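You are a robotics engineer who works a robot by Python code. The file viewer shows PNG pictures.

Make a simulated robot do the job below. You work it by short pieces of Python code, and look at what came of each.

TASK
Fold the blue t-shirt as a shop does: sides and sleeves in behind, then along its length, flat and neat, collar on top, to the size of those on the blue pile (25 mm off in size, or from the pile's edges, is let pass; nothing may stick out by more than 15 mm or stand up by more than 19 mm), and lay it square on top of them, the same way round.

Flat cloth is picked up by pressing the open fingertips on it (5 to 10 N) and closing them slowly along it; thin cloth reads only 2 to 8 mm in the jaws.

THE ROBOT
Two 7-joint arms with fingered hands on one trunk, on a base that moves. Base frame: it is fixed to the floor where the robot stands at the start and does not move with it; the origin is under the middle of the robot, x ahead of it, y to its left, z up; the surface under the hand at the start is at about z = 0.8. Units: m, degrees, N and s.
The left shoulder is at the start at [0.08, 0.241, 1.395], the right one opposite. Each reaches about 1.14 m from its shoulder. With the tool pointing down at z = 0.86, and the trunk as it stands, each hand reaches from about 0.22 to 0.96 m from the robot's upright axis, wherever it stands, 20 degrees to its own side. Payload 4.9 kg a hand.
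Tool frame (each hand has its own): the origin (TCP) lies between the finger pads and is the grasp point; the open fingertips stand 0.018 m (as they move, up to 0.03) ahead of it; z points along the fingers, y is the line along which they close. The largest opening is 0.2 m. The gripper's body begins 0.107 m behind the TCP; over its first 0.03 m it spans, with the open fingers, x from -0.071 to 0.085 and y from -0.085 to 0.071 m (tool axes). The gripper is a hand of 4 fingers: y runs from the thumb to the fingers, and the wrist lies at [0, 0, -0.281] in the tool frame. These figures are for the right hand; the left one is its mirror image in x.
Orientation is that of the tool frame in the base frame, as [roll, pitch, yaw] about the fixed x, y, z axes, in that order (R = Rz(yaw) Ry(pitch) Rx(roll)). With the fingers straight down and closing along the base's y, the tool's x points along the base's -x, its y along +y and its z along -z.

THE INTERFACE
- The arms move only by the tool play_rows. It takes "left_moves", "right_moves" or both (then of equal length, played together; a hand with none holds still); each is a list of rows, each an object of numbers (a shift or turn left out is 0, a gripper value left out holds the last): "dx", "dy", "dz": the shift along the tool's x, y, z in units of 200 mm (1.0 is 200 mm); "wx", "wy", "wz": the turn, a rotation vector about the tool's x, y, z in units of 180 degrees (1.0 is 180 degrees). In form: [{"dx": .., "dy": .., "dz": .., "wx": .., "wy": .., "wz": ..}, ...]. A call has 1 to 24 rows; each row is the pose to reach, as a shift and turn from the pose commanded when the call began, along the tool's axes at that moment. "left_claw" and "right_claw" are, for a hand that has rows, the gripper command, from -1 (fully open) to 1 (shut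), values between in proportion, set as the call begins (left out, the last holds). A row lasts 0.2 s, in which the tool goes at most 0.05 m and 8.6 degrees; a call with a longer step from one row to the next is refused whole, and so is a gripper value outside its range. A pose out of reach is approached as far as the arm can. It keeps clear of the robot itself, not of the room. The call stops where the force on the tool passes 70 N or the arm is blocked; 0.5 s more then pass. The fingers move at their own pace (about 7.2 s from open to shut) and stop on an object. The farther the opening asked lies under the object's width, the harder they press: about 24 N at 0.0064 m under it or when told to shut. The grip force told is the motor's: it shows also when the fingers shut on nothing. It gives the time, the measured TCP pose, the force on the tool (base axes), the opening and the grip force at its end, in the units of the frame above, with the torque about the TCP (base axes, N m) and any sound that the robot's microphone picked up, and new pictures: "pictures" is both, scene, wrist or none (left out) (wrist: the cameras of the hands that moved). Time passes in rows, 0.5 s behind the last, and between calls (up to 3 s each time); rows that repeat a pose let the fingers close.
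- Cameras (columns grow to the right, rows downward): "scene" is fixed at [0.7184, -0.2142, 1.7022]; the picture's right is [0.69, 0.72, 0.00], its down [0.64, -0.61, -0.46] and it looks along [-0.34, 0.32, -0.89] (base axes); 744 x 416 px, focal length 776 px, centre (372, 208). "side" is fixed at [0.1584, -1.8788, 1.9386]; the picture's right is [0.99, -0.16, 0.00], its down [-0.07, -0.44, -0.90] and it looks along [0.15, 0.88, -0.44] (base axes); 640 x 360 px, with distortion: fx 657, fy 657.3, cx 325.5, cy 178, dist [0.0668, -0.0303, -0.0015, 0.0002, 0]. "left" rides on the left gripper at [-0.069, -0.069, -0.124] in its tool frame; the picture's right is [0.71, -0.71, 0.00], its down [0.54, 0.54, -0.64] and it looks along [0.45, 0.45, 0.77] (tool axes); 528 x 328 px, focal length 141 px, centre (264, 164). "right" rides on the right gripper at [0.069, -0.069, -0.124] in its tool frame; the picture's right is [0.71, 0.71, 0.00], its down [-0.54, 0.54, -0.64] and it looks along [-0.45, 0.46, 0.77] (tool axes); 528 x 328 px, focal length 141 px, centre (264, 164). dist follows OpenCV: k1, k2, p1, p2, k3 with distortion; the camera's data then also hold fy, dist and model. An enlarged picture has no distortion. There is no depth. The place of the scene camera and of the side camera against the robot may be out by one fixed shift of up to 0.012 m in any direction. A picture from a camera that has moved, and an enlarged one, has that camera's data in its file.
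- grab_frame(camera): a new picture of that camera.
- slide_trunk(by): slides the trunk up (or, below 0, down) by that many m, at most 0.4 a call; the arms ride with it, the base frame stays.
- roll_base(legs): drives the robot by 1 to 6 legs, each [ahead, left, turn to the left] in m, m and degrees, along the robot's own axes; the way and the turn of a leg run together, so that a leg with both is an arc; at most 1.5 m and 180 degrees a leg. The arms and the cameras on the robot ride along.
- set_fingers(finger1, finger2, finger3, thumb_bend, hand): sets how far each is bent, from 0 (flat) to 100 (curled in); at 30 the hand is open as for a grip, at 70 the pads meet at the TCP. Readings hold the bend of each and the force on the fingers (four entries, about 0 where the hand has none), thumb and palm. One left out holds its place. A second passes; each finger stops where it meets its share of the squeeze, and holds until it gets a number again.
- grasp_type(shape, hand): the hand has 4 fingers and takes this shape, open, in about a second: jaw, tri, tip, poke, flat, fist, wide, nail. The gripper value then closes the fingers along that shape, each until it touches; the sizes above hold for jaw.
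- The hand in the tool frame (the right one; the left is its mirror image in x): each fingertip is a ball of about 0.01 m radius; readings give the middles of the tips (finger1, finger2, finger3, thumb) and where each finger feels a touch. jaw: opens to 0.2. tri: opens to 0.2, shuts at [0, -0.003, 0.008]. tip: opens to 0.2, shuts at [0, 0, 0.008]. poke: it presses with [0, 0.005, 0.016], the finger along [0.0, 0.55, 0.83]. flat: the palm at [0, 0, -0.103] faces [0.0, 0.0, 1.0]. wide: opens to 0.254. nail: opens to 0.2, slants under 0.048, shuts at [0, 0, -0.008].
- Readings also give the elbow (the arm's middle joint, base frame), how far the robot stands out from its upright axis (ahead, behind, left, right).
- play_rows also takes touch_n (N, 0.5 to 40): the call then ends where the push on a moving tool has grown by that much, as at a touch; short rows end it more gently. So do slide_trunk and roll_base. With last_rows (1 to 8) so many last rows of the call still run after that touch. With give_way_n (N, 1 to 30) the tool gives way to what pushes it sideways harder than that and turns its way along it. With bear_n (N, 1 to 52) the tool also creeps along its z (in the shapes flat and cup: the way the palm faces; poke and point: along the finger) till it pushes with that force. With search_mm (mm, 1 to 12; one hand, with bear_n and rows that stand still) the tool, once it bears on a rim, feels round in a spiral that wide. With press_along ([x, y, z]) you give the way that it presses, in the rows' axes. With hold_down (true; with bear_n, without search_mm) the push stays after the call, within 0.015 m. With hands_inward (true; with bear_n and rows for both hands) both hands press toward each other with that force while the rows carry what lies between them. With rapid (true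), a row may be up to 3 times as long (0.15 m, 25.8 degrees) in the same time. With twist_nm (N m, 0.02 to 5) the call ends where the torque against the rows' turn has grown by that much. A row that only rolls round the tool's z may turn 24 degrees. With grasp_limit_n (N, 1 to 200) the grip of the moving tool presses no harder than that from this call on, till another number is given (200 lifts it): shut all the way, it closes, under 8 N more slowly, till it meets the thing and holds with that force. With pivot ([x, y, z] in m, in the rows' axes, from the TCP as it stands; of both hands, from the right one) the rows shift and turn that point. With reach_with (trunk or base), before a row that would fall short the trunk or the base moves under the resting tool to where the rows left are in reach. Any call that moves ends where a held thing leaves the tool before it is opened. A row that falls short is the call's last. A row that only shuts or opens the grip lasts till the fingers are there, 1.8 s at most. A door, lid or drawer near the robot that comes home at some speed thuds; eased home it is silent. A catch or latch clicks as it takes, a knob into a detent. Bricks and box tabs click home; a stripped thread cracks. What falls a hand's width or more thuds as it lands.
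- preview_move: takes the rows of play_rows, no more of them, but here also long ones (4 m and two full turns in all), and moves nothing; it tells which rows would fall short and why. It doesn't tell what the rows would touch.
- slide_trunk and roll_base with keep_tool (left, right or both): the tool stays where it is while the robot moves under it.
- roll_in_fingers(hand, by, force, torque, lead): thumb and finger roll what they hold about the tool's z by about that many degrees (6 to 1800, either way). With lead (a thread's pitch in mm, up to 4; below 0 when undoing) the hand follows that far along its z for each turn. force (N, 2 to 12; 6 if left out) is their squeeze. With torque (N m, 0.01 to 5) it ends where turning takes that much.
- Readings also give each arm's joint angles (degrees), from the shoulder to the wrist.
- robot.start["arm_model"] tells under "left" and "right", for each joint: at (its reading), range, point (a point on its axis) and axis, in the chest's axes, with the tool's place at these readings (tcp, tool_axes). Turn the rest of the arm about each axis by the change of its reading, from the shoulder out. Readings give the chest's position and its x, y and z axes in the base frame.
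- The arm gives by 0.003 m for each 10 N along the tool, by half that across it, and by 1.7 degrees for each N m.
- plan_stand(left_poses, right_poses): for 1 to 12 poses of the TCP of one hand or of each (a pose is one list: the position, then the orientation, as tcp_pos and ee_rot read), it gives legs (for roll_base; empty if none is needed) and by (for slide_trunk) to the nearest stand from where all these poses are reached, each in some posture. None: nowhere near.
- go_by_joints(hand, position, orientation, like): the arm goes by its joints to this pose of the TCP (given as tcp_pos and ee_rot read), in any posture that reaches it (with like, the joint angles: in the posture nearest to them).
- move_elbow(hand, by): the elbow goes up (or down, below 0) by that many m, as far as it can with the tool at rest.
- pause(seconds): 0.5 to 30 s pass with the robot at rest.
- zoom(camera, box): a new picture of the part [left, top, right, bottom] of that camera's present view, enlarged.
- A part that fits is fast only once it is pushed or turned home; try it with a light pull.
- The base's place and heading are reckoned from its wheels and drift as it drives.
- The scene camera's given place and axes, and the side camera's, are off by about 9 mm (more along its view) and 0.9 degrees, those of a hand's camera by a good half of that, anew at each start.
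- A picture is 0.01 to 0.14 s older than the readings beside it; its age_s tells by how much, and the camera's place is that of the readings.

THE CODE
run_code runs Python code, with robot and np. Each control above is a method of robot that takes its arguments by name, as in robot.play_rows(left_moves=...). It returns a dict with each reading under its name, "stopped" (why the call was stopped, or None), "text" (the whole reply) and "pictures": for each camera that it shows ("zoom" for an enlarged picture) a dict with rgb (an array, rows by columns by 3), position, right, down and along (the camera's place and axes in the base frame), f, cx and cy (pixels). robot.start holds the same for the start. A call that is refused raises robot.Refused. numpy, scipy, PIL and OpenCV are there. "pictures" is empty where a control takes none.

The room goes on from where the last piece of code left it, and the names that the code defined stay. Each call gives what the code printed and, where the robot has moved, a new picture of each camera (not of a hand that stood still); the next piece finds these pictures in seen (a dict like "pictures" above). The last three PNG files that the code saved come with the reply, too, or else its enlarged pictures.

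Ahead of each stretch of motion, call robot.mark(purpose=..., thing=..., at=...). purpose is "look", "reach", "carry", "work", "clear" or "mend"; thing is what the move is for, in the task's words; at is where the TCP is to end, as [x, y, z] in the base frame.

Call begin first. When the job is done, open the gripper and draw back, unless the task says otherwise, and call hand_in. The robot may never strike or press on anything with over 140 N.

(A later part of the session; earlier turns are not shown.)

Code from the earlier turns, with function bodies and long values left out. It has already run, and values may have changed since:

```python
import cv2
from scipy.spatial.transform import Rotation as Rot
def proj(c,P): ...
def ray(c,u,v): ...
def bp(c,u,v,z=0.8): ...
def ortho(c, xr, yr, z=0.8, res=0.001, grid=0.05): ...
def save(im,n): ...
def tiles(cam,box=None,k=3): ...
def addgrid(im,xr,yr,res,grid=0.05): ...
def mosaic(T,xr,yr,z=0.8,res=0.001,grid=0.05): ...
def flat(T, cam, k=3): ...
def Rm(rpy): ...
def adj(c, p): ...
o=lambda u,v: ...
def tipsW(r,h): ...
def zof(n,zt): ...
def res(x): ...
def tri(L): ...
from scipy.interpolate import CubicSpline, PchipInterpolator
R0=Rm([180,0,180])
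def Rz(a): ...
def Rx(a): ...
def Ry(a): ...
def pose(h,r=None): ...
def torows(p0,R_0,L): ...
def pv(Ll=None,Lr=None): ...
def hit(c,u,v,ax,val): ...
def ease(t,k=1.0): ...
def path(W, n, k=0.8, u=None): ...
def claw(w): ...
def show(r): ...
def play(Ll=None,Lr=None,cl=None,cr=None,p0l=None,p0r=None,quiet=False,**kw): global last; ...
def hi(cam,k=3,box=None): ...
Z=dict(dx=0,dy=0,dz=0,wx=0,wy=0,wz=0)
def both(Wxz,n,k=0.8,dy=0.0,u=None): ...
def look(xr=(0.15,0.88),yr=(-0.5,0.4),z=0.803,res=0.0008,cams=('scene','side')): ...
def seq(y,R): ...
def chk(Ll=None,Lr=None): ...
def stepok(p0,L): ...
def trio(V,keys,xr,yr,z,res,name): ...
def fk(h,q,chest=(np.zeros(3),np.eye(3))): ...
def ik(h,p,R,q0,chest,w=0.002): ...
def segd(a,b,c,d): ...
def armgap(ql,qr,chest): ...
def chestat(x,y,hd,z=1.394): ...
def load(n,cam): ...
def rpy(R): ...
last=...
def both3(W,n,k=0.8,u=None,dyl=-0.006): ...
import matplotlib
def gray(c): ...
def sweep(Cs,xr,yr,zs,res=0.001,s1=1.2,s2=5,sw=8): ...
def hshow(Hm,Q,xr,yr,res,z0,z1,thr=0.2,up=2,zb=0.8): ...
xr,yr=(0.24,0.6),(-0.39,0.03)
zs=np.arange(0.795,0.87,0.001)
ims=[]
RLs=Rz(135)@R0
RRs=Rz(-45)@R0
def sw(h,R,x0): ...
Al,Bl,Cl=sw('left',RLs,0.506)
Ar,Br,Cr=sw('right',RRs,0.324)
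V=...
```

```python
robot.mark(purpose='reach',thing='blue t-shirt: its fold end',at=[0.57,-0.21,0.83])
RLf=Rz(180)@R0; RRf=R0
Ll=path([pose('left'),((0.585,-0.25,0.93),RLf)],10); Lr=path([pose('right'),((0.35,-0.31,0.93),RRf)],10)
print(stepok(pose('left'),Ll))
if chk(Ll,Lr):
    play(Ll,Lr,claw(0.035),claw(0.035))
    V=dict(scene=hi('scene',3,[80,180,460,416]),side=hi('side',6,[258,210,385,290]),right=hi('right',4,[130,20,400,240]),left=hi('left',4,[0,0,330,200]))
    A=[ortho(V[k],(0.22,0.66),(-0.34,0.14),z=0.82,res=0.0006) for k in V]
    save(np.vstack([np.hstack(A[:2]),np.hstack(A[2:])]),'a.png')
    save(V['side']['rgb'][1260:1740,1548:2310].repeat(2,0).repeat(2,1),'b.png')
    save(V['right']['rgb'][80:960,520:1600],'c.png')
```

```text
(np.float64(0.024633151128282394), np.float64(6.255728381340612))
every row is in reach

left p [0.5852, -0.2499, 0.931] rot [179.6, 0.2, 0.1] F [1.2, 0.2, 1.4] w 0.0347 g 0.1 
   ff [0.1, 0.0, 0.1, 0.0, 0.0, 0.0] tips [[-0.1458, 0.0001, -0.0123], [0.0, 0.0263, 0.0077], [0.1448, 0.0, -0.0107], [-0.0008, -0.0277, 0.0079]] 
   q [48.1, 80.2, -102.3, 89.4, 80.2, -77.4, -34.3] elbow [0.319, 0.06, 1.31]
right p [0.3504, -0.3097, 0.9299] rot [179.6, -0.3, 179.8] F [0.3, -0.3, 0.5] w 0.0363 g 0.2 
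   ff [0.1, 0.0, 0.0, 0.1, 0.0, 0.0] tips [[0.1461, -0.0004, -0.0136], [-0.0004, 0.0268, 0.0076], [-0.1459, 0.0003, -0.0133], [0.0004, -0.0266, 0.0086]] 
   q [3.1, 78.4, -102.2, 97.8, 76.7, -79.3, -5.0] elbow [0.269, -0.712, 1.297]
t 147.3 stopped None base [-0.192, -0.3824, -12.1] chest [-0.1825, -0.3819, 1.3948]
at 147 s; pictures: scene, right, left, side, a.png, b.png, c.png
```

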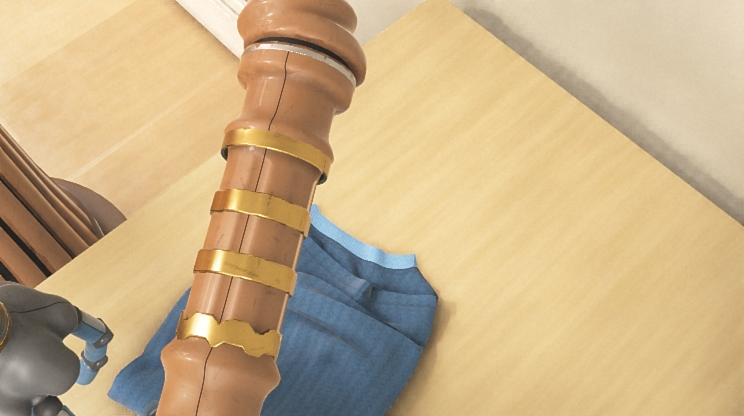

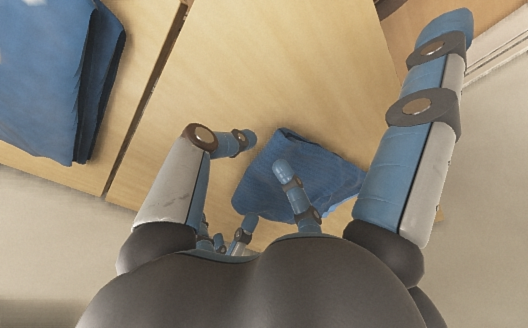

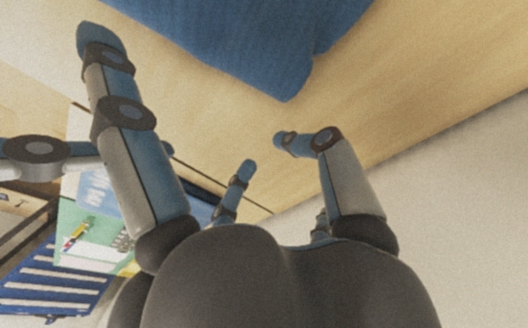

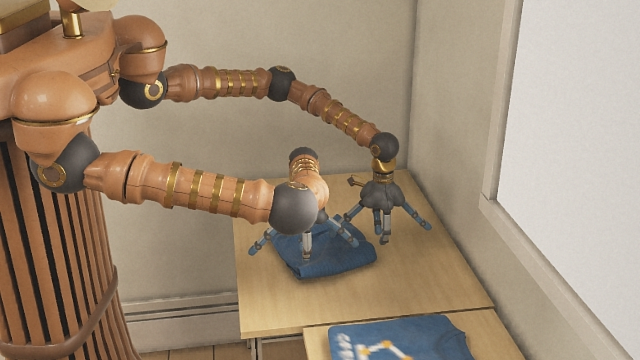

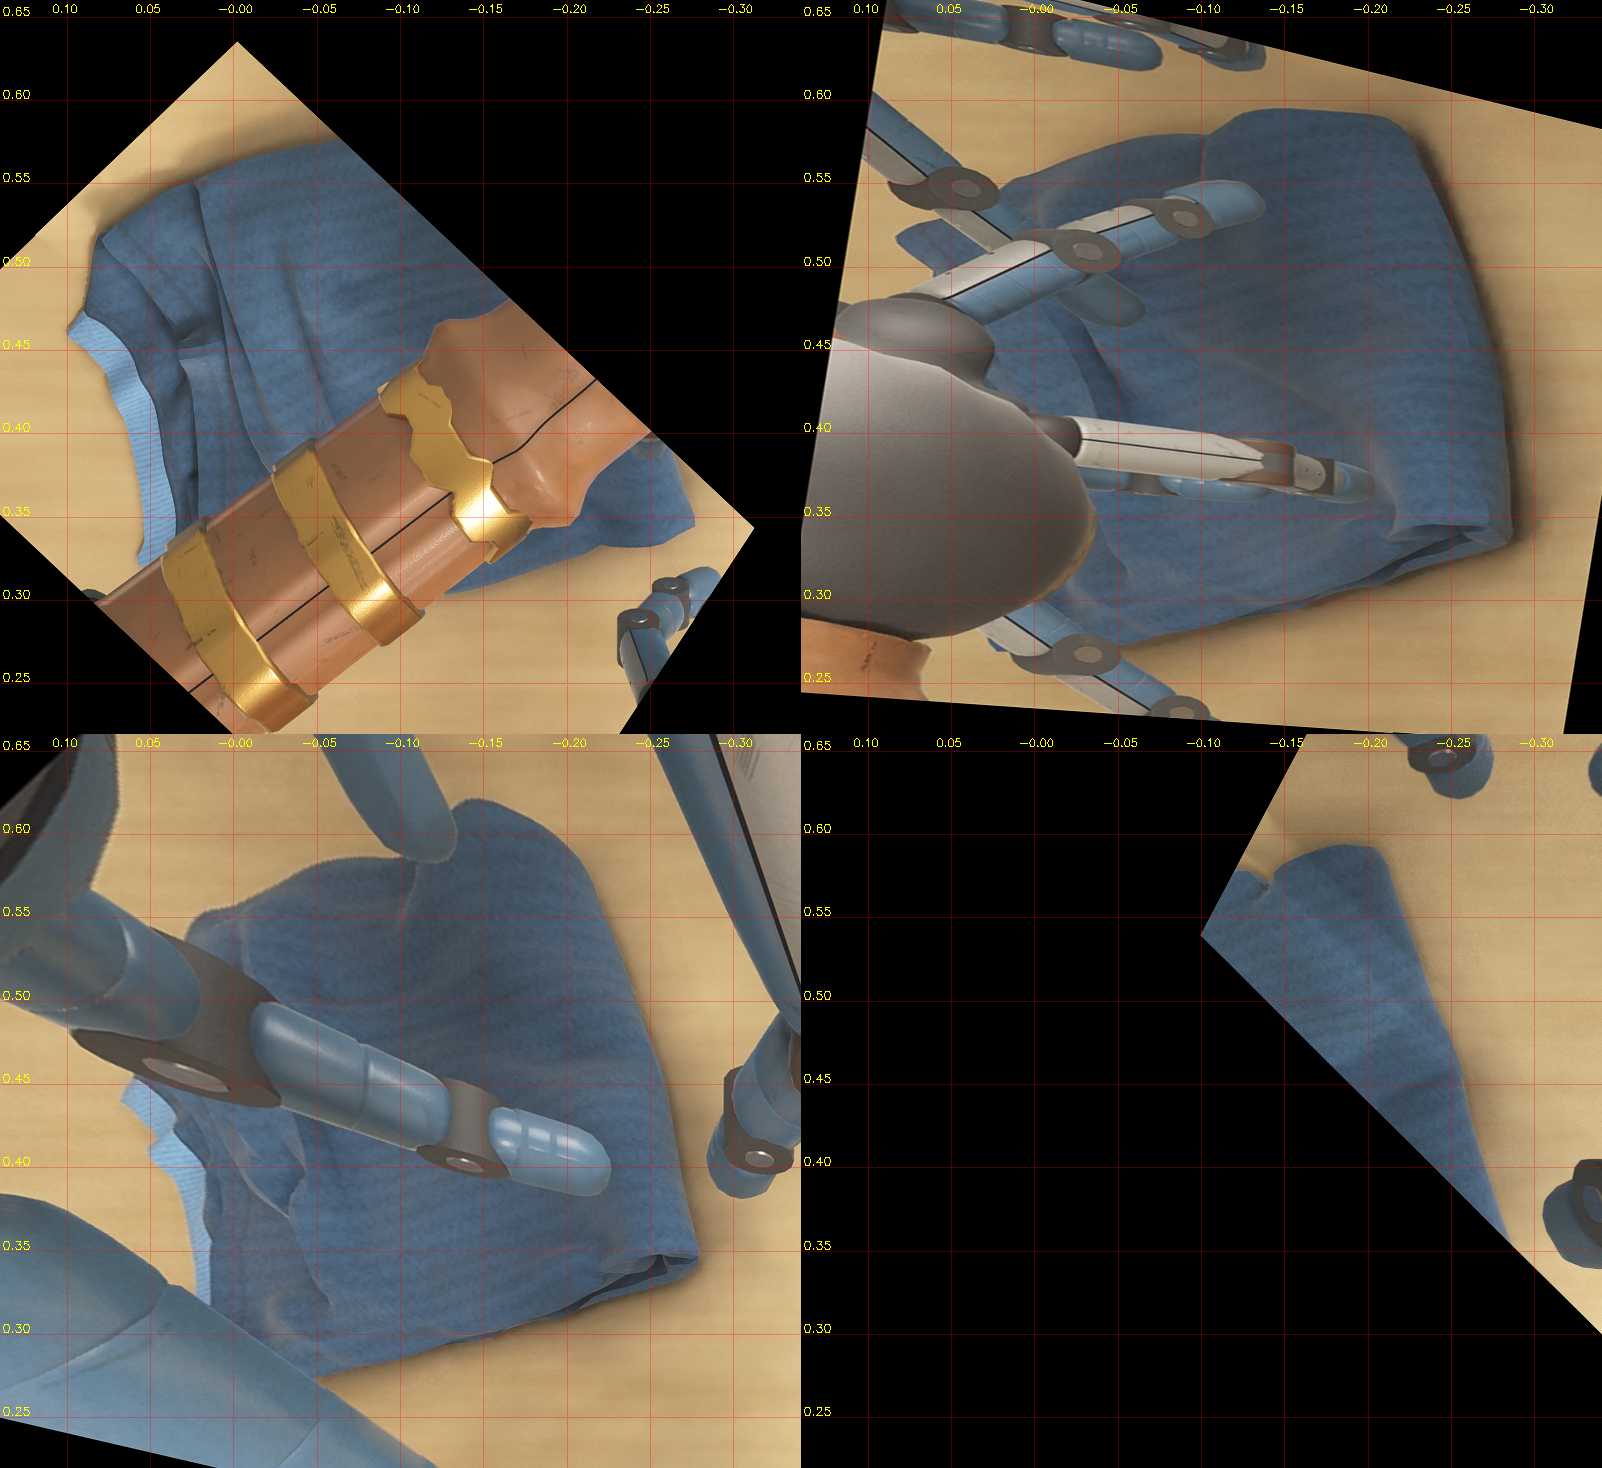

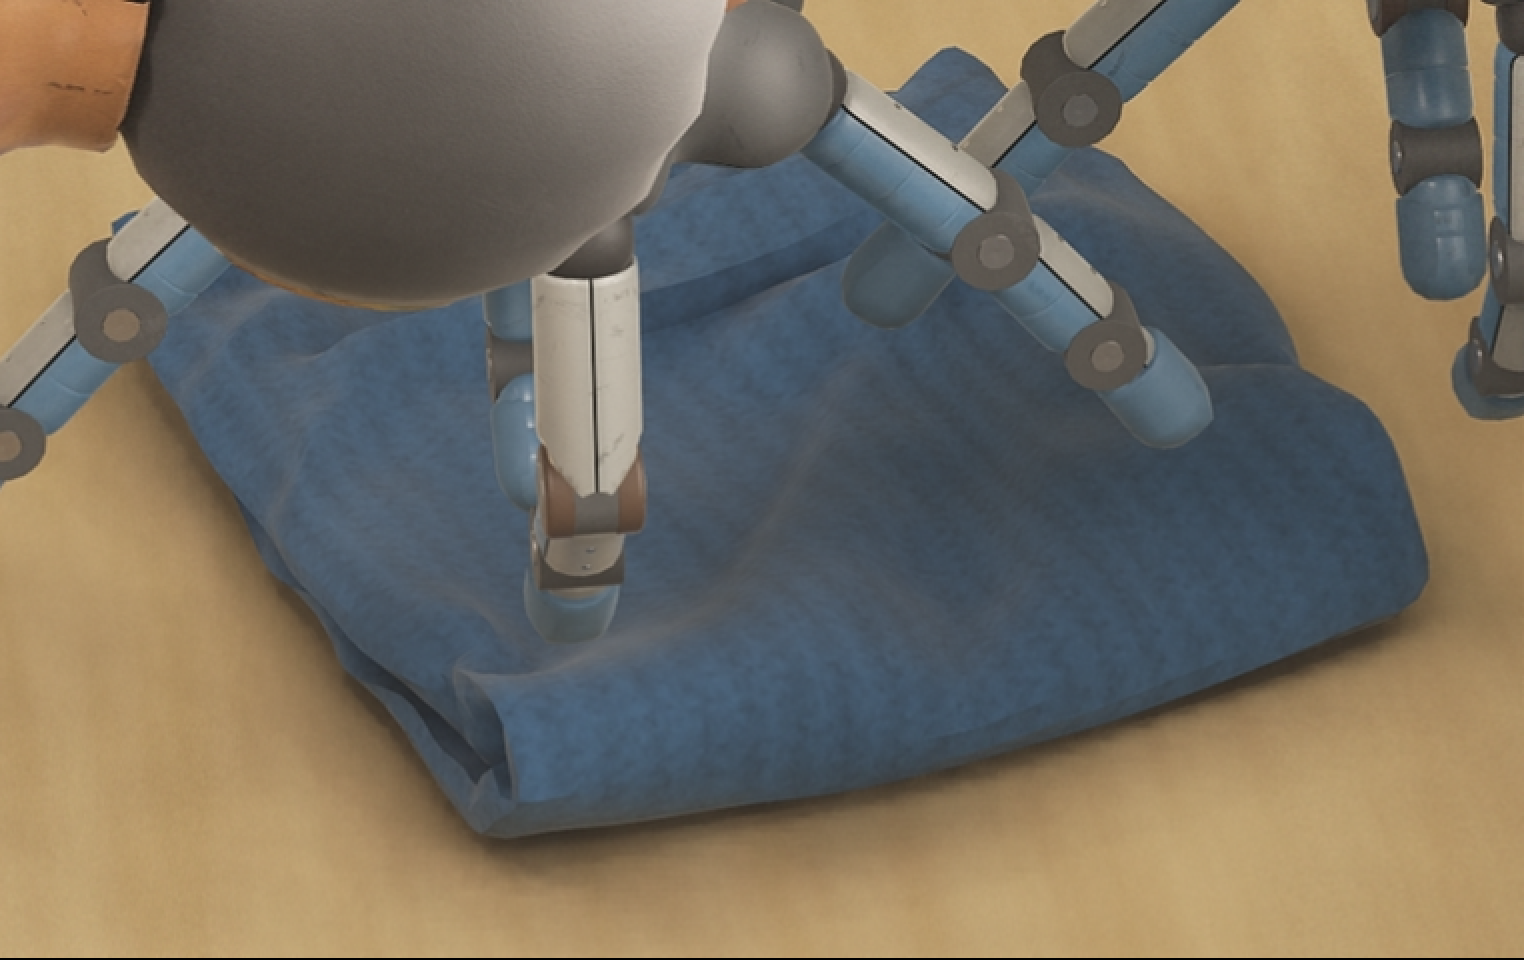

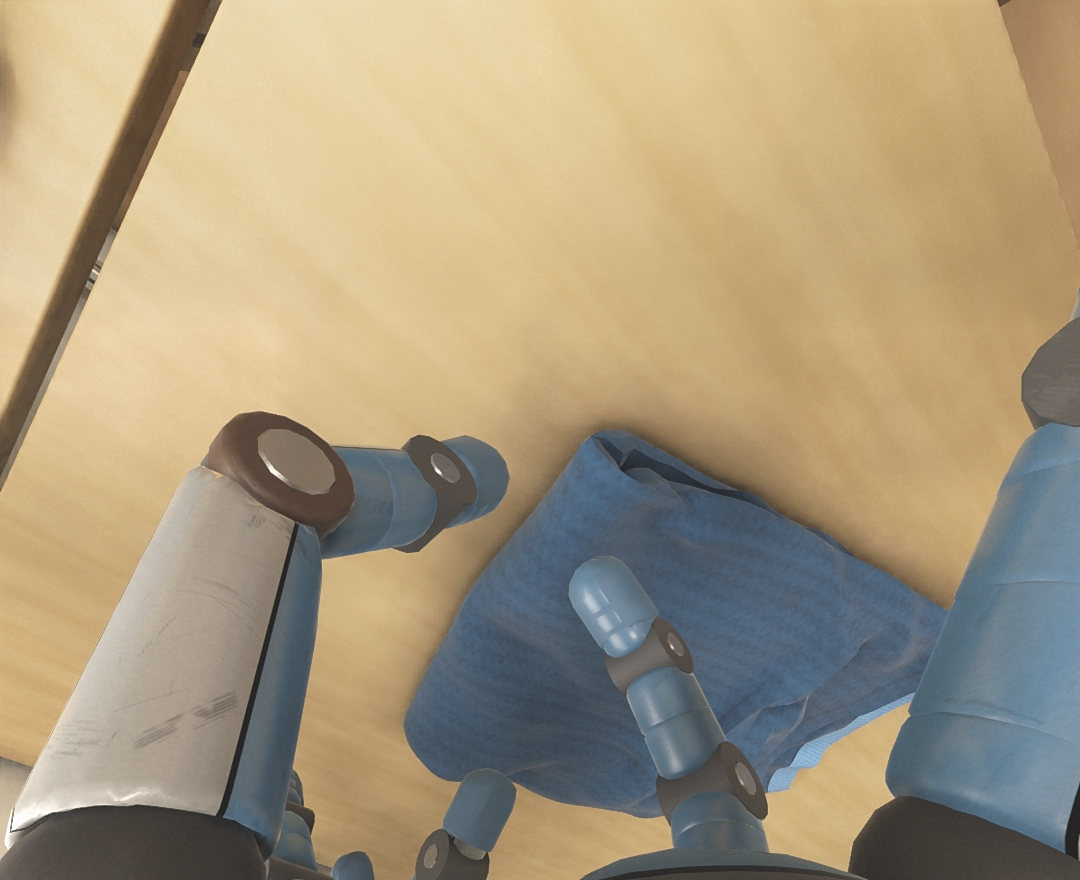

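```python
RLg=Rx(15)@Rz(179)@R0; RRg=Rx(15)@Rz(-1)@R0
gL=np.array([0.556,-0.2075,0.828]); gR=np.array([0.361,-0.2625,0.828]); ax=RRg[:,2]
Ll=path([pose('left'),(gL-0.05*ax,RLg),(gL,RLg)],9,u=[0,0.6,1]); Lr=path([pose('right'),(gR-0.05*ax,RRg),(gR,RRg)],9,u=[0,0.6,1])
if chk(Ll,Lr):
    play(Ll,Lr,quiet=True)
    last=robot.play_rows(left_moves=[Z]*4,right_moves=[Z]*4,bear_n=6); show(last)
    a=robot.zoom(camera='left',box=[170,70,370,210]); b=robot.zoom(camera='right',box=[190,90,370,210]); c=robot.zoom(camera='side',box=[275,220,395,295])
```

```text
every row is in reach

left p [0.5562, -0.207, 0.8239] rot [-165.0, 0.3, -1.1] F [-1.4, -0.8, 3.7] w 0.0353 g 0.1 
   ff [0.1, 3.4, 0.0, 0.0, 0.0, 0.0] tips [[-0.1458, 0.0001, -0.0123], [0.0005, 0.0264, 0.0067], [0.1448, 0.0, -0.0107], [-0.0008, -0.0277, 0.0079]] 
   q [43.1, 76.5, -113.4, 85.3, 69.5, -79.2, -28.7] elbow [0.329, 0.024, 1.274]
right p [0.3606, -0.2622, 0.8254] rot [165.6, -0.1, 179.5] F [0.4, 0.6, 5.8] w 0.036 g 0.0 
   ff [0.1, 0.1, 0.0, 0.0, 4.3, 0.0] tips [[0.1461, -0.0004, -0.0136], [-0.0004, 0.0268, 0.0076], [-0.1459, 0.0003, -0.0133], [-0.001, -0.0258, 0.0079]] 
   q [4.5, 67.2, -104.4, 89.7, 69.5, -62.4, -11.9] elbow [0.239, -0.715, 1.212]
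t 150.6 stopped None base [-0.192, -0.3824, -12.1] chest [-0.1834, -0.3825, 1.3945]
at 151 s; pictures: scene, right, left, side, 598_zoom.png, 599_zoom.png, 600_zoom.png
```

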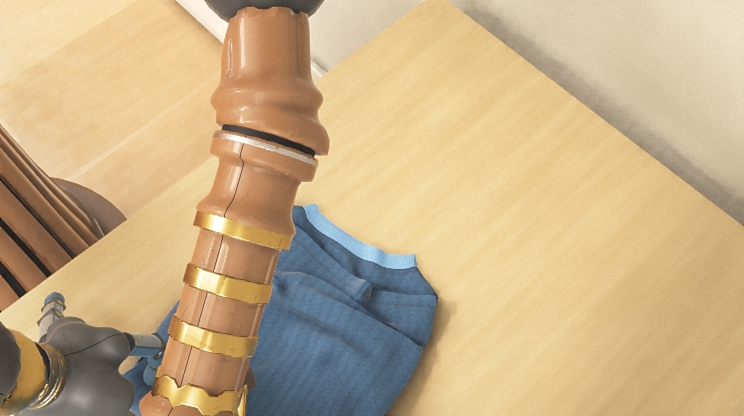

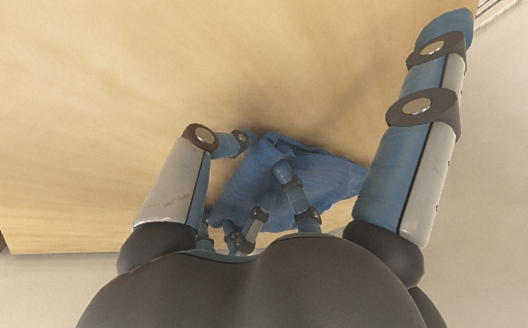

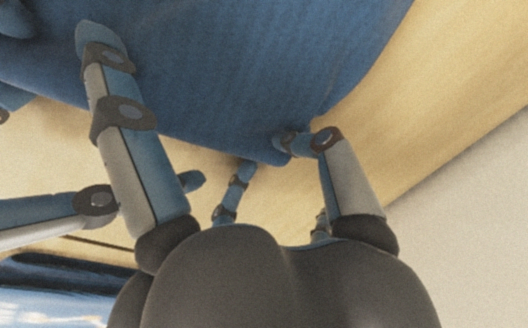

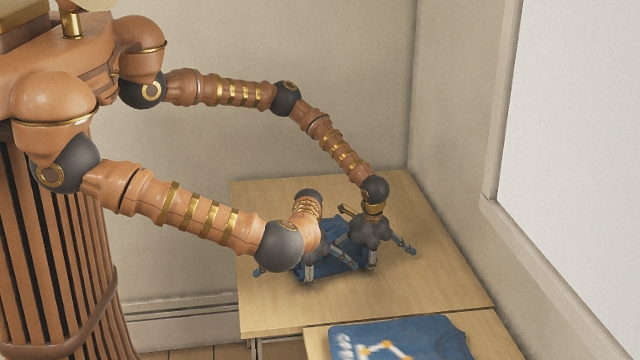

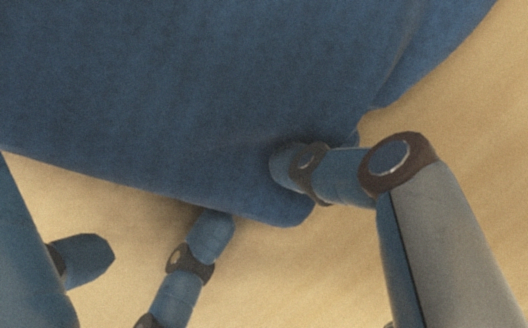

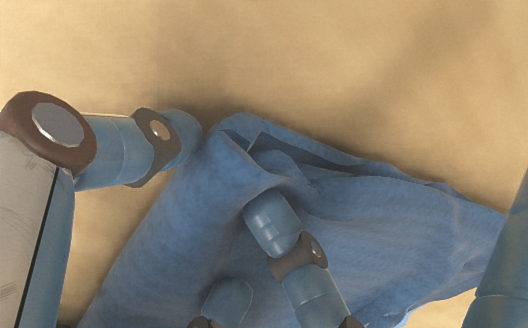

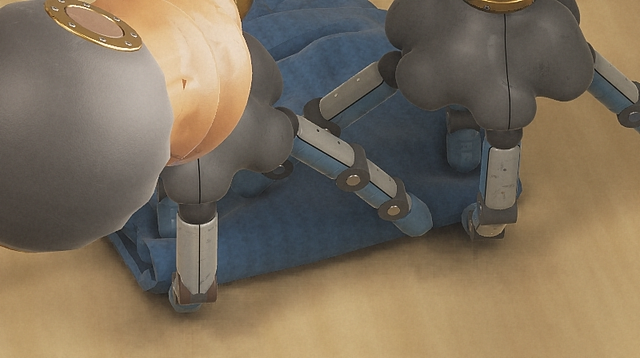

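```python
robot.mark(purpose='carry',thing='folded blue t-shirt to the blue pile',at=[0.39,-0.55,0.87])
last=robot.play_rows(left_moves=[Z]*2,right_moves=[Z]*2,bear_n=5,left_claw=1,right_claw=1); print(last['left_width'],last['right_width'],last['left_gripper_force'],last['right_gripper_force'],last['left_tcp_pos'],last['right_tcp_pos'])
pl,Rl=pose('left'); pr,Rr=pose('right')
RLv=Rz(179)@R0; RRv=Rz(-1)@R0
e=np.array([0.96,0.27,0])*0.002
play(path([(pl,Rl),(pl+e+[0,0,0.11],Rx(8)@RLv)],7),path([(pr,Rr),(pr-e+[0,0,0.11],Rx(8)@RRv)],7))
a=robot.zoom(camera='left',box=[150,50,370,210]); b=robot.zoom(camera='right',box=[190,90,370,210]); c=robot.zoom(camera='side',box=[265,195,405,295])
```

```text
0.0017 0.002 24.2 23.9 [0.5566, -0.2051, 0.8235] [0.3611, -0.2609, 0.823]
left p [0.5574, -0.2048, 0.932] rot [-171.9, 0.1, -1.0] F [0.2, -0.4, -1.4] w 0.0017 g 24.0 
   ff [0.0, 0.0, 0.1, 0.1, 0.0, 0.0] tips [[-0.1151, -0.0003, 0.0057], [0.0006, 0.0095, 0.0083], [0.1247, -0.0001, 0.004], [-0.0005, -0.0102, 0.0081]] 
   q [50.1, 82.5, -105.6, 94.9, 76.4, -82.1, -30.8] elbow [0.313, 0.075, 1.326]
right p [0.3592, -0.262, 0.9318] rot [172.1, -0.1, 178.9] F [1.2, 1.6, -0.7] w 0.002 g 23.8 
   ff [0.1, 0.0, 0.0, 0.0, 0.0, 0.0] tips [[0.115, -0.0005, 0.0062], [0.0001, 0.0169, 0.0093], [-0.1156, 0.0007, 0.0056], [-0.0003, -0.0064, 0.0075]] 
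   q [2.0, 76.0, -99.6, 95.4, 75.6, -74.1, -5.6] elbow [0.266, -0.702, 1.28]
t 155.1 stopped None base [-0.192, -0.3824, -12.1] chest [-0.1826, -0.3814, 1.3951]
at 155 s; pictures: scene, right, left, side, 604_zoom.png, 605_zoom.png, 606_zoom.png
```

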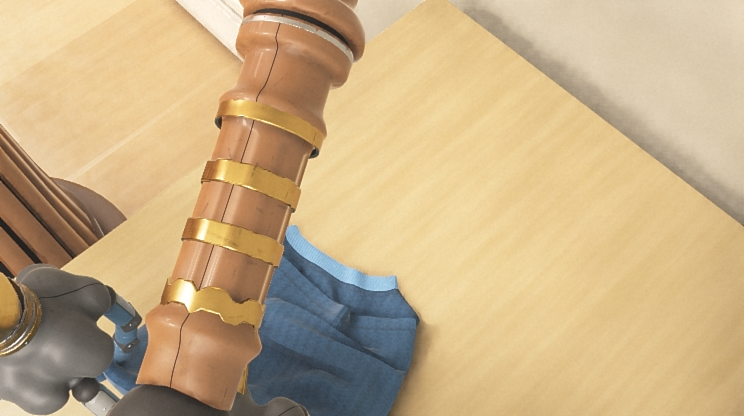

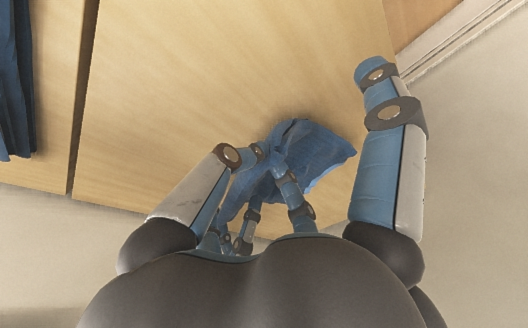

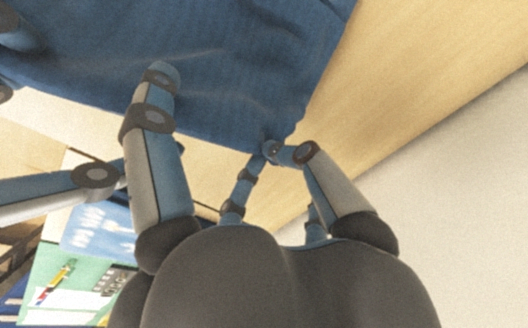

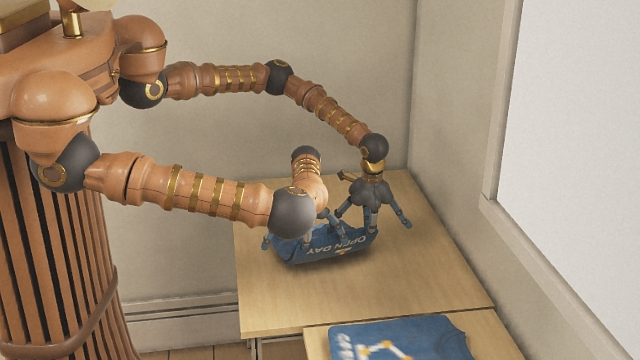

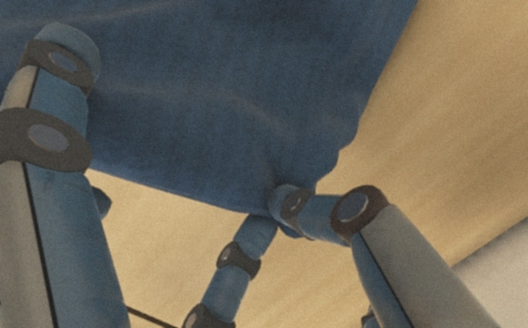

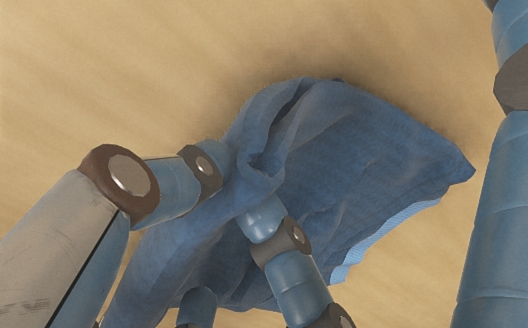

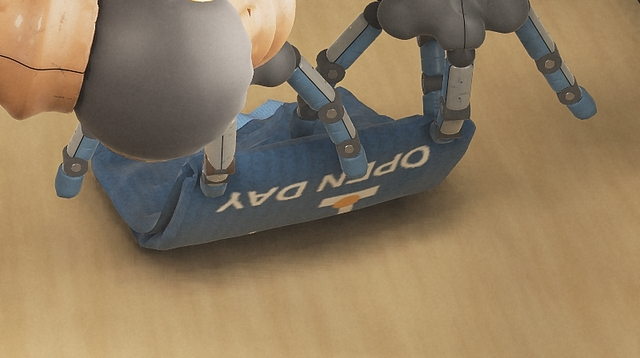

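```python
D=0.2065
def pair(c,phi,lean=0,D_=None,psi_=-17):
    d=np.array([np.cos(np.radians(phi)),np.sin(np.radians(phi)),0]); h=(D_ or D)/2
    T=Rot.from_rotvec(d*np.radians(lean)).as_matrix()
    return (np.array(c)+d*h,T@Rz(phi+psi_+180)@R0),(np.array(c)-d*h,T@Rz(phi+psi_)@R0)
def pairpath(W,n,k=0.8,u=None):
    # W rows: x,y,z,phi,lean,D
    W=np.array(W,float)
    if u is None:
        d=np.linalg.norm(np.diff(W[:,:3],axis=0),axis=1)+1e-6; u=np.r_[0,np.cumsum(d)]/d.sum()
    f=PchipInterpolator(u,W); S=f(np.clip(ease(np.arange(1,n+1)/n,k),0,1)); P=[pair(s[:3],s[3],s[4],s[5]) for s in S]
    return [p[0] for p in P],[p[1] for p in P]
c0=(pose('left')[0]+pose('right')[0])/2
st0=[*c0,16.1,8,D]; st1=[0.485,-0.30,1.225,22,0,D]
Ll,Lr=pairpath([st0,[0.462,-0.245,1.08,17,3,D],st1],18,k=1.0)
if chk(Ll,Lr):
    play(Ll,Lr)
    a=robot.zoom(camera='side',box=[240,110,440,290])
```

```text
every row is in reach

left p [0.5814, -0.2614, 1.2244] rot [179.7, 0.0, 4.7] F [-0.5, 0.8, -1.2] w 0.0017 g 23.8 
   ff [0.0, 0.0, 0.0, 0.1, 0.1, 0.1] tips [[-0.1151, -0.0003, 0.0057], [0.0006, 0.0095, 0.0083], [0.1247, -0.0001, 0.004], [-0.0005, -0.0102, 0.0081]] 
   q [48.6, 98.6, -84.2, 93.3, 98.7, -94.8, -27.5] elbow [0.319, 0.064, 1.466]
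right p [0.3899, -0.3382, 1.2244] rot [179.9, -0.3, -175.2] F [1.8, 1.2, -1.4] w 0.0017 g 24.4 
   ff [0.0, 0.1, 0.0, 0.0, 0.0, 0.0] tips [[0.115, -0.0005, 0.0062], [-0.0008, 0.0143, 0.0085], [-0.1156, 0.0007, 0.0056], [-0.0003, -0.0064, 0.0075]] 
   q [6.0, 96.4, -81.8, 97.2, 97.5, -97.2, -14.8] elbow [0.271, -0.735, 1.451]
t 160.2 stopped None base [-0.192, -0.3824, -12.1] chest [-0.1822, -0.3819, 1.3948]
at 160 s; pictures: scene, right, left, side, 610_zoom.png
```

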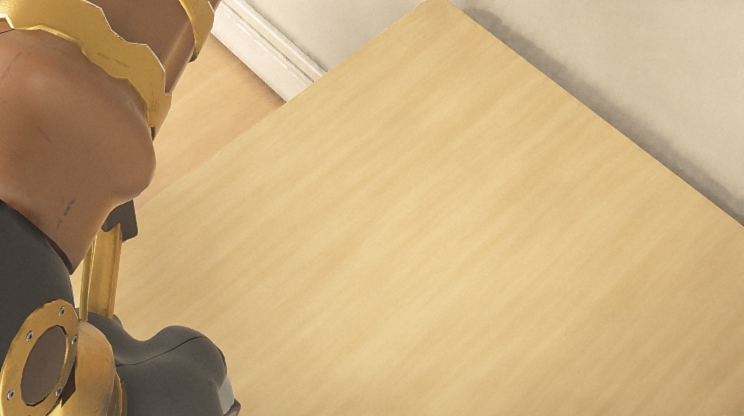

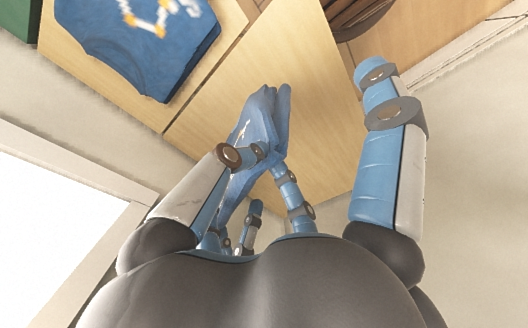

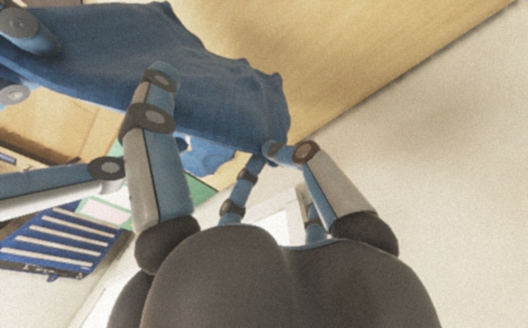

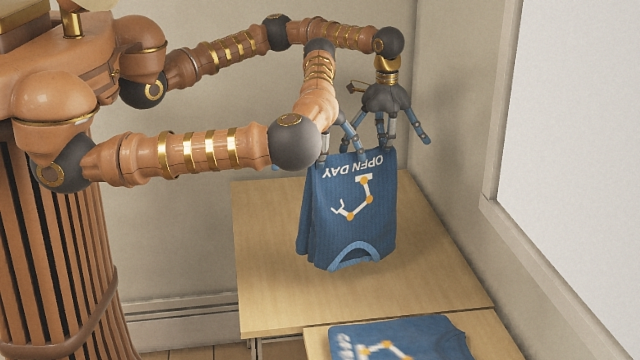

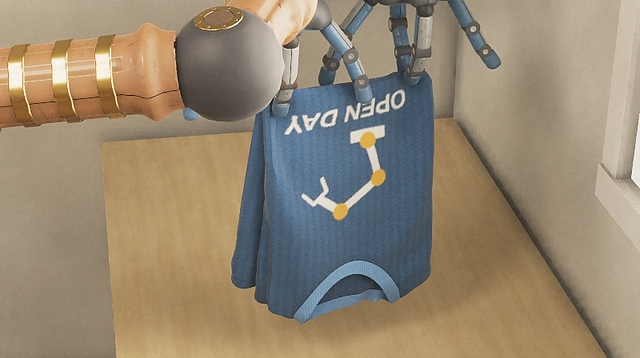

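```python
def planeview(c,o_,e1,e2,r1,r2,res=0.0006):
    a=np.arange(r1[0],r1[1],res); b=np.arange(r2[0],r2[1],res); A,B=np.meshgrid(a,b)
    P=o_+A[...,None]*e1+B[...,None]*e2; uv=proj(c,P).astype(np.float32)
    im=cv2.remap(np.ascontiguousarray(c['rgb']),uv[...,0]-.5,uv[...,1]-.5,cv2.INTER_CUBIC); ov=im.copy()
    for v in np.arange(-0.5,0.6,0.05):
        q=int((v-r1[0])/res); cv2.line(ov,(q,0),(q,im.shape[0]),(255,0,0),1); r=int((v-r2[0])/res); cv2.line(ov,(0,r),(im.shape[1],r),(255,0,0),1)
    im=cv2.addWeighted(ov,.3,im,.7,0)
    for v in np.arange(-0.5,0.6,0.05):
        cv2.putText(im,'%.2f'%v,(int((v-r1[0])/res)-15,12),0,.38,(255,255,0),1); cv2.putText(im,'%.2f'%v,(2,int((v-r2[0])/res)-2),0,.38,(255,255,0),1)
    return im
V=dict(side=hi('side',5,[280,130,420,285]),right=hi('right',4,[30,0,330,250]),left=hi('left',3,[0,0,330,200]))
pl,pr=pose('left')[0],pose('right')[0]; cc=(pl+pr)/2; e1=(pl-pr)/np.linalg.norm(pl-pr); nrm=np.array([e1[1],-e1[0],0])
save(planeview(V['side'],cc+0.012*nrm,e1,np.array([0,0,-1.]),(-0.22,0.2),(-0.06,0.42)),'a.png')
save(V['right']['rgb'][250:950,800:1300],'b.png')
save(ortho(V['right'],(0.3,0.85),(-0.9,-0.42),z=0.835,res=0.0006),'c.png')
```

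```text
at 160 s; pictures: a.png, b.png, c.png
```

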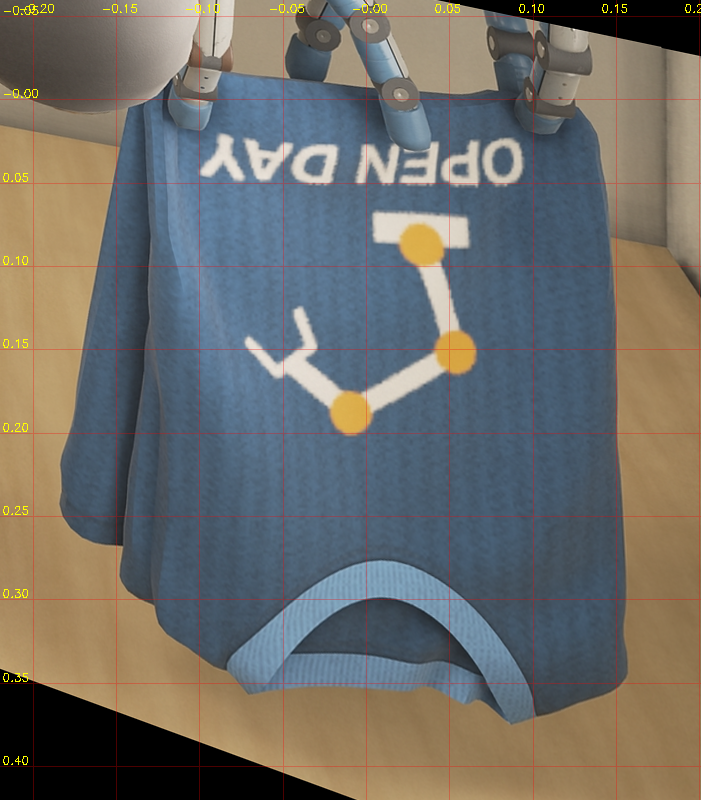

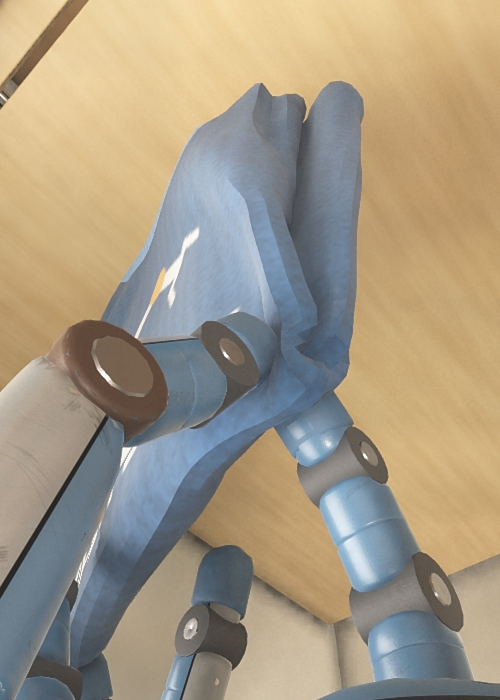

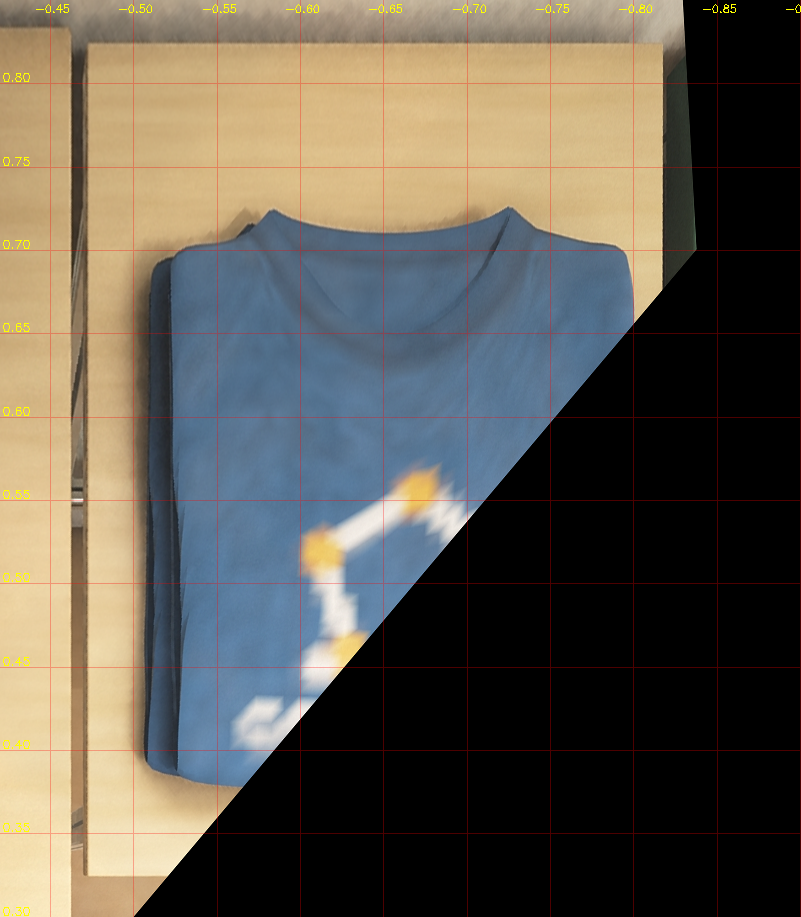

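```python
YC=-0.659
st2=[0.762,YC,1.225,90,-20,D]
Ll,Lr=pairpath([st1,[0.62,-0.50,1.235,57,-8,D],st2],24,k=1.0)
print(stepok(pose('left'),Ll),stepok(pose('right'),Lr))
Ml,Mr=pairpath([st2,[0.72,YC,1.13,90,-22,D],[0.385,YC,0.865,90,-30,D]],8)
if chk(Ll[1::2]+Ml,Lr[1::2]+Mr):
    play(Ll,Lr)
    a=robot.zoom(camera='side',box=[350,140,590,360])
```

```text
(np.float64(0.021079226710381926), np.float64(4.421420139059946)) (np.float64(0.0355754139402286), np.float64(4.421420139059939))
every row is in reach

left p [0.7637, -0.5571, 1.2234] rot [160.8, -6.0, 74.0] F [0.1, -0.4, -0.7] w 0.0013 g 23.9 
   ff [0.1, 0.1, 0.1, 0.1, 0.0, 0.0] tips [[-0.1151, -0.0003, 0.0057], [-0.0038, 0.0118, 0.0074], [0.1247, -0.0001, 0.004], [0.0002, -0.0084, 0.0075]] 
   q [6.1, 98.6, -93.2, 46.4, 82.1, -81.3, 36.3] elbow [0.375, -0.253, 1.461]
right p [0.7622, -0.7625, 1.2268] rot [-160.7, 5.7, -106.0] F [0.6, 2.5, -0.3] w 0.0017 g 24.0 
   ff [0.0, 0.0, 0.1, 0.0, 0.0, 0.0] tips [[0.115, -0.0005, 0.0062], [-0.005, 0.0133, 0.0086], [-0.1156, 0.0007, 0.0056], [-0.0003, -0.0064, 0.0075]] 
   q [16.1, 94.3, -81.5, 41.3, 81.6, -78.9, -149.9] elbow [0.249, -0.811, 1.436]
t 166.3 stopped None base [-0.192, -0.3824, -12.1] chest [-0.1808, -0.3858, 1.3958]
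at 166 s; pictures: scene, right, left, side, 636_zoom.png
```

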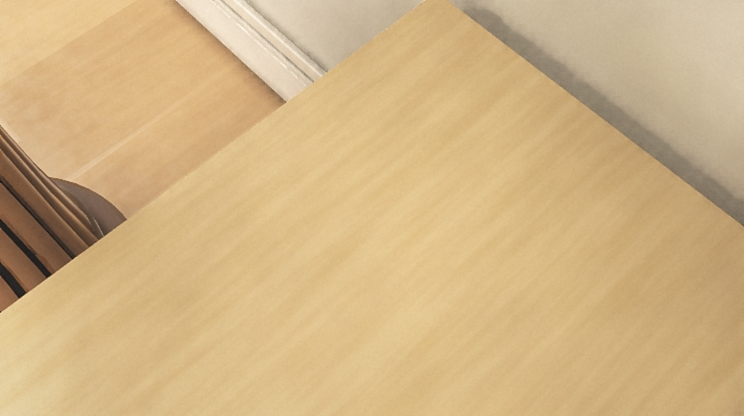

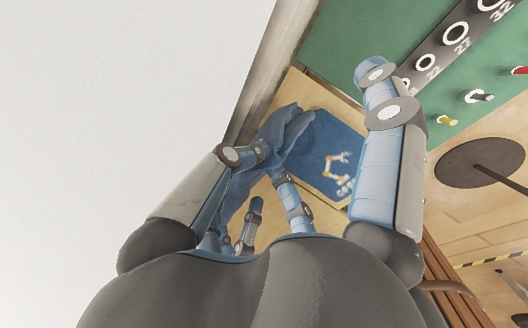

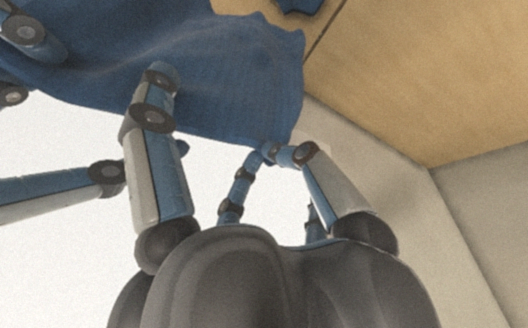

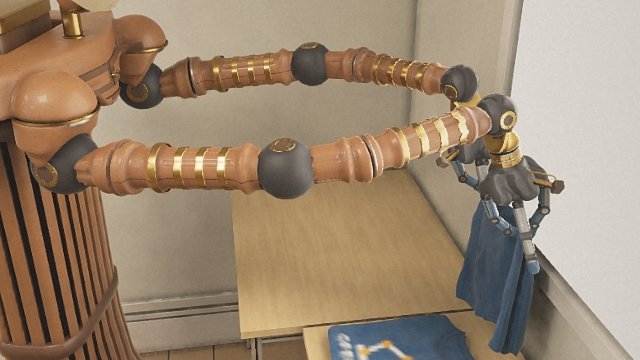

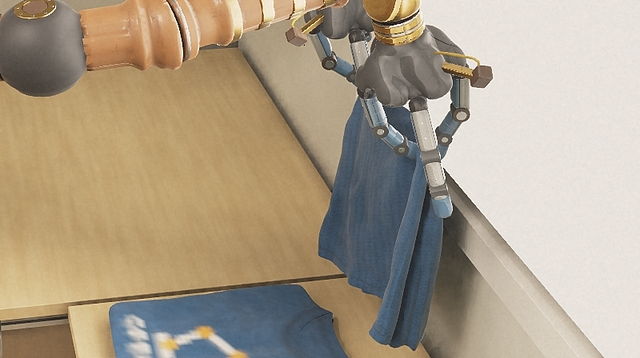

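```python
V=dict(side=hi('side',5,[440,190,560,360]),right=hi('right',5,[225,60,380,220]),left=hi('left',4,[170,0,340,120]))
save(V['side']['rgb'][950:1800,2200:2800],'a.png')
save(V['right']['rgb'][300:1100,1125:1900],'b.png')
save(V['left']['rgb'][0:480,680:1360],'c.png')
print(V['right']['position'],V['left']['position'])
```

```text
[ 0.76442216 -0.84782243  1.36030468] [ 0.63590395 -0.60521838  1.31482322]
at 167 s; pictures: a.png, b.png, c.png
```

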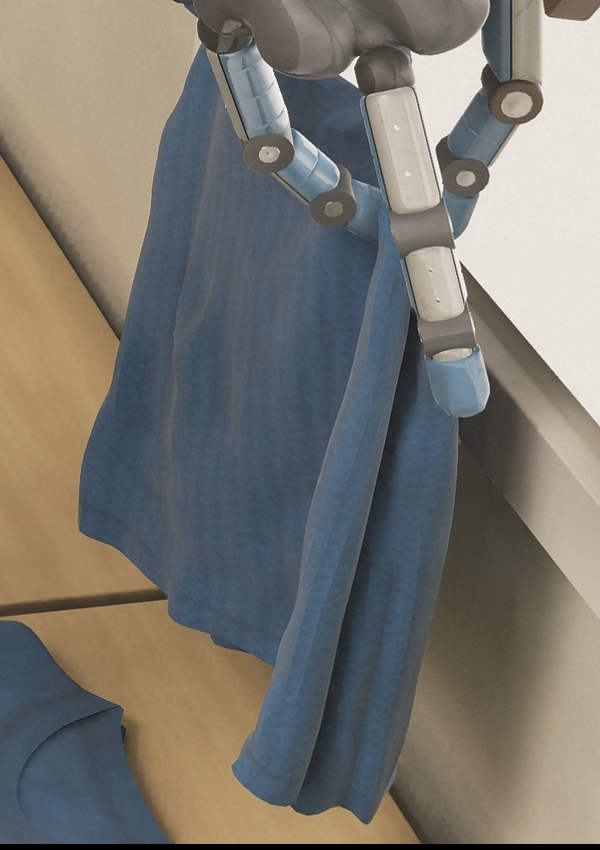

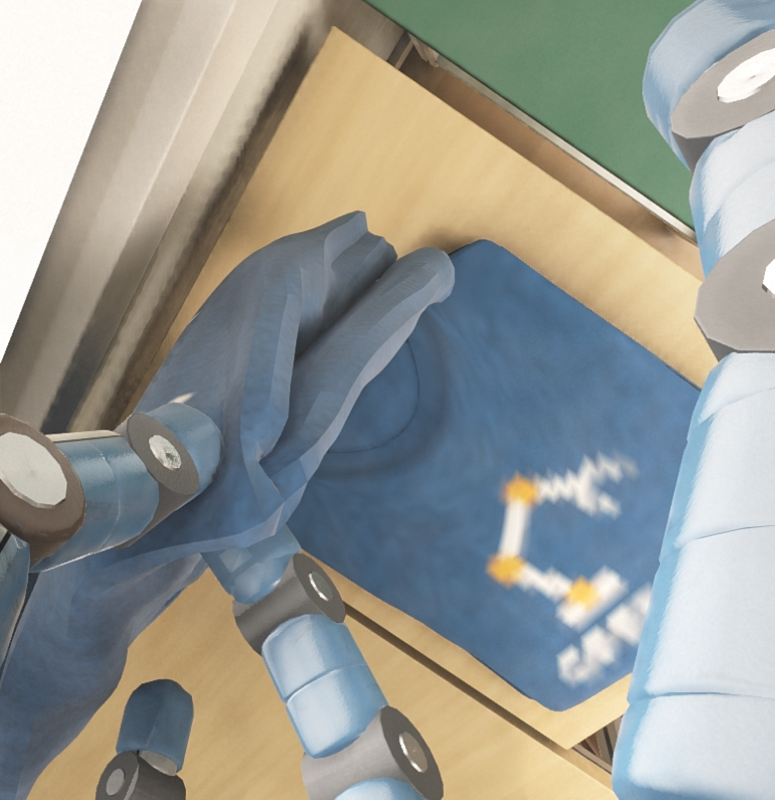

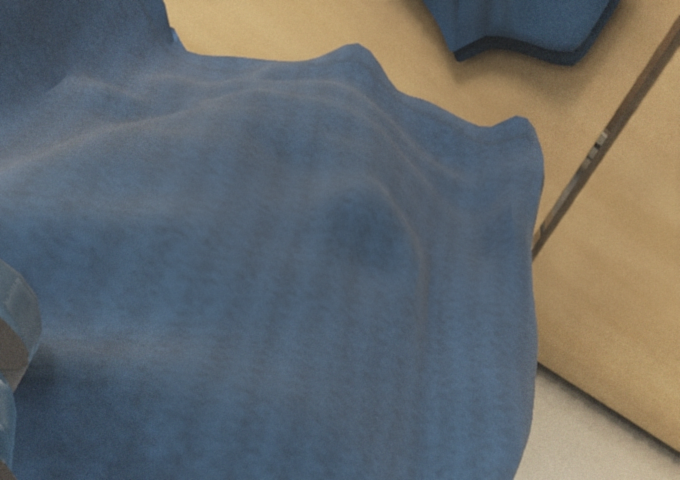

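```python
print('hem -y corner',tri([(V['side'],(2200+240,950+775)),(V['right'],(1125+445,300+265))]))
print('shoulder -y',tri([(V['side'],(2200+368,950+822)),(V['right'],(1125+362,300+213))]))
print('hem +y corner',tri([(V['side'],(2200+80,950+532)),(V['left'],(680+524,118))]))
print('hem mid',tri([(V['side'],(2200+171,950+617)),(V['left'],(680+355,45))]))
print('pile tip',tri([(V['side'],(2200+122,950+709)),(V['left'],(680+457,53))]))
print('pile corner',np.round(bp(V['right'],1125+484,300+240,0.83),3),np.round(bp(V['right'],1125+556,300+710,0.83),3))
```

```text
hem -y corner (array([ 0.71505537, -0.78412681,  0.9409552 ]), [array([15.7,  6.7]), array([ 3.9, 13.3])])
shoulder -y (array([ 0.77467687, -0.78132611,  0.90668178]), [array([-0.1, -0. ]), array([-0., -0.])])
hem +y corner (array([ 0.72179365, -0.54394394,  0.90346572]), [array([ 3.8, -0.2]), array([ 3.1, -3.6])])
hem mid (array([ 0.73669405, -0.63506395,  0.91689382]), [array([ 5.7, -0.9]), array([ 3.6, -6.4])])
pile tip (array([ 0.73693298, -0.5858489 ,  0.81870403]), [array([ 2. , -0.1]), array([ 1.3, -1.8])])
pile corner [ 0.699 -0.798  0.83 ] [ 0.391 -0.529  0.83 ]
at 167 s; pictures: none, as the robot has not moved
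```

```python
st3=[0.60,YC,1.032,90,-25,D]
Ll,Lr=pairpath([st2,[0.756,YC,1.172,90,-21,D],[0.728,YC,1.138,90,-22,D],st3],16,k=0.7)
if chk(Ll,Lr):
    play(Ll,Lr)
    a=robot.zoom(camera='side',box=[380,220,560,360]); b=robot.zoom(camera='right',box=[170,30,400,220]); c=robot.zoom(camera='left',box=[100,0,400,200])
```

```text
every row is in reach

left p [0.5991, -0.5537, 1.0327] rot [156.1, -6.9, 74.9] F [-1.1, -0.9, 1.0] w 0.0013 g 23.9 
   ff [0.0, 0.2, 0.1, 0.0, 0.0, 0.1] tips [[-0.1151, -0.0003, 0.0057], [-0.0038, 0.0118, 0.0074], [0.1247, -0.0001, 0.004], [0.0002, -0.0084, 0.0075]] 
   q [17.9, 91.8, -105.2, 89.8, 65.8, -73.5, 74.3] elbow [0.388, -0.16, 1.3981]
right p [0.6008, -0.7616, 1.0319] rot [-156.2, 7.0, -105.4] F [2.8, 1.6, -1.4] w 0.0017 g 23.7 
   ff [0.1, 0.0, 0.0, 0.0, 0.0, 0.0] tips [[0.115, -0.0005, 0.0062], [-0.005, 0.0133, 0.0086], [-0.1156, 0.0007, 0.0056], [-0.0003, -0.0064, 0.0075]] 
   q [42.9, 81.2, -94.0, 91.7, 64.8, -66.8, -122.2] elbow [0.123, -0.974, 1.324]
t 171.1 stopped None base [-0.192, -0.3824, -12.1] chest [-0.1823, -0.3858, 1.3953]
at 171 s; pictures: scene, right, left, side, 653_zoom.png, 654_zoom.png, 655_zoom.png
```

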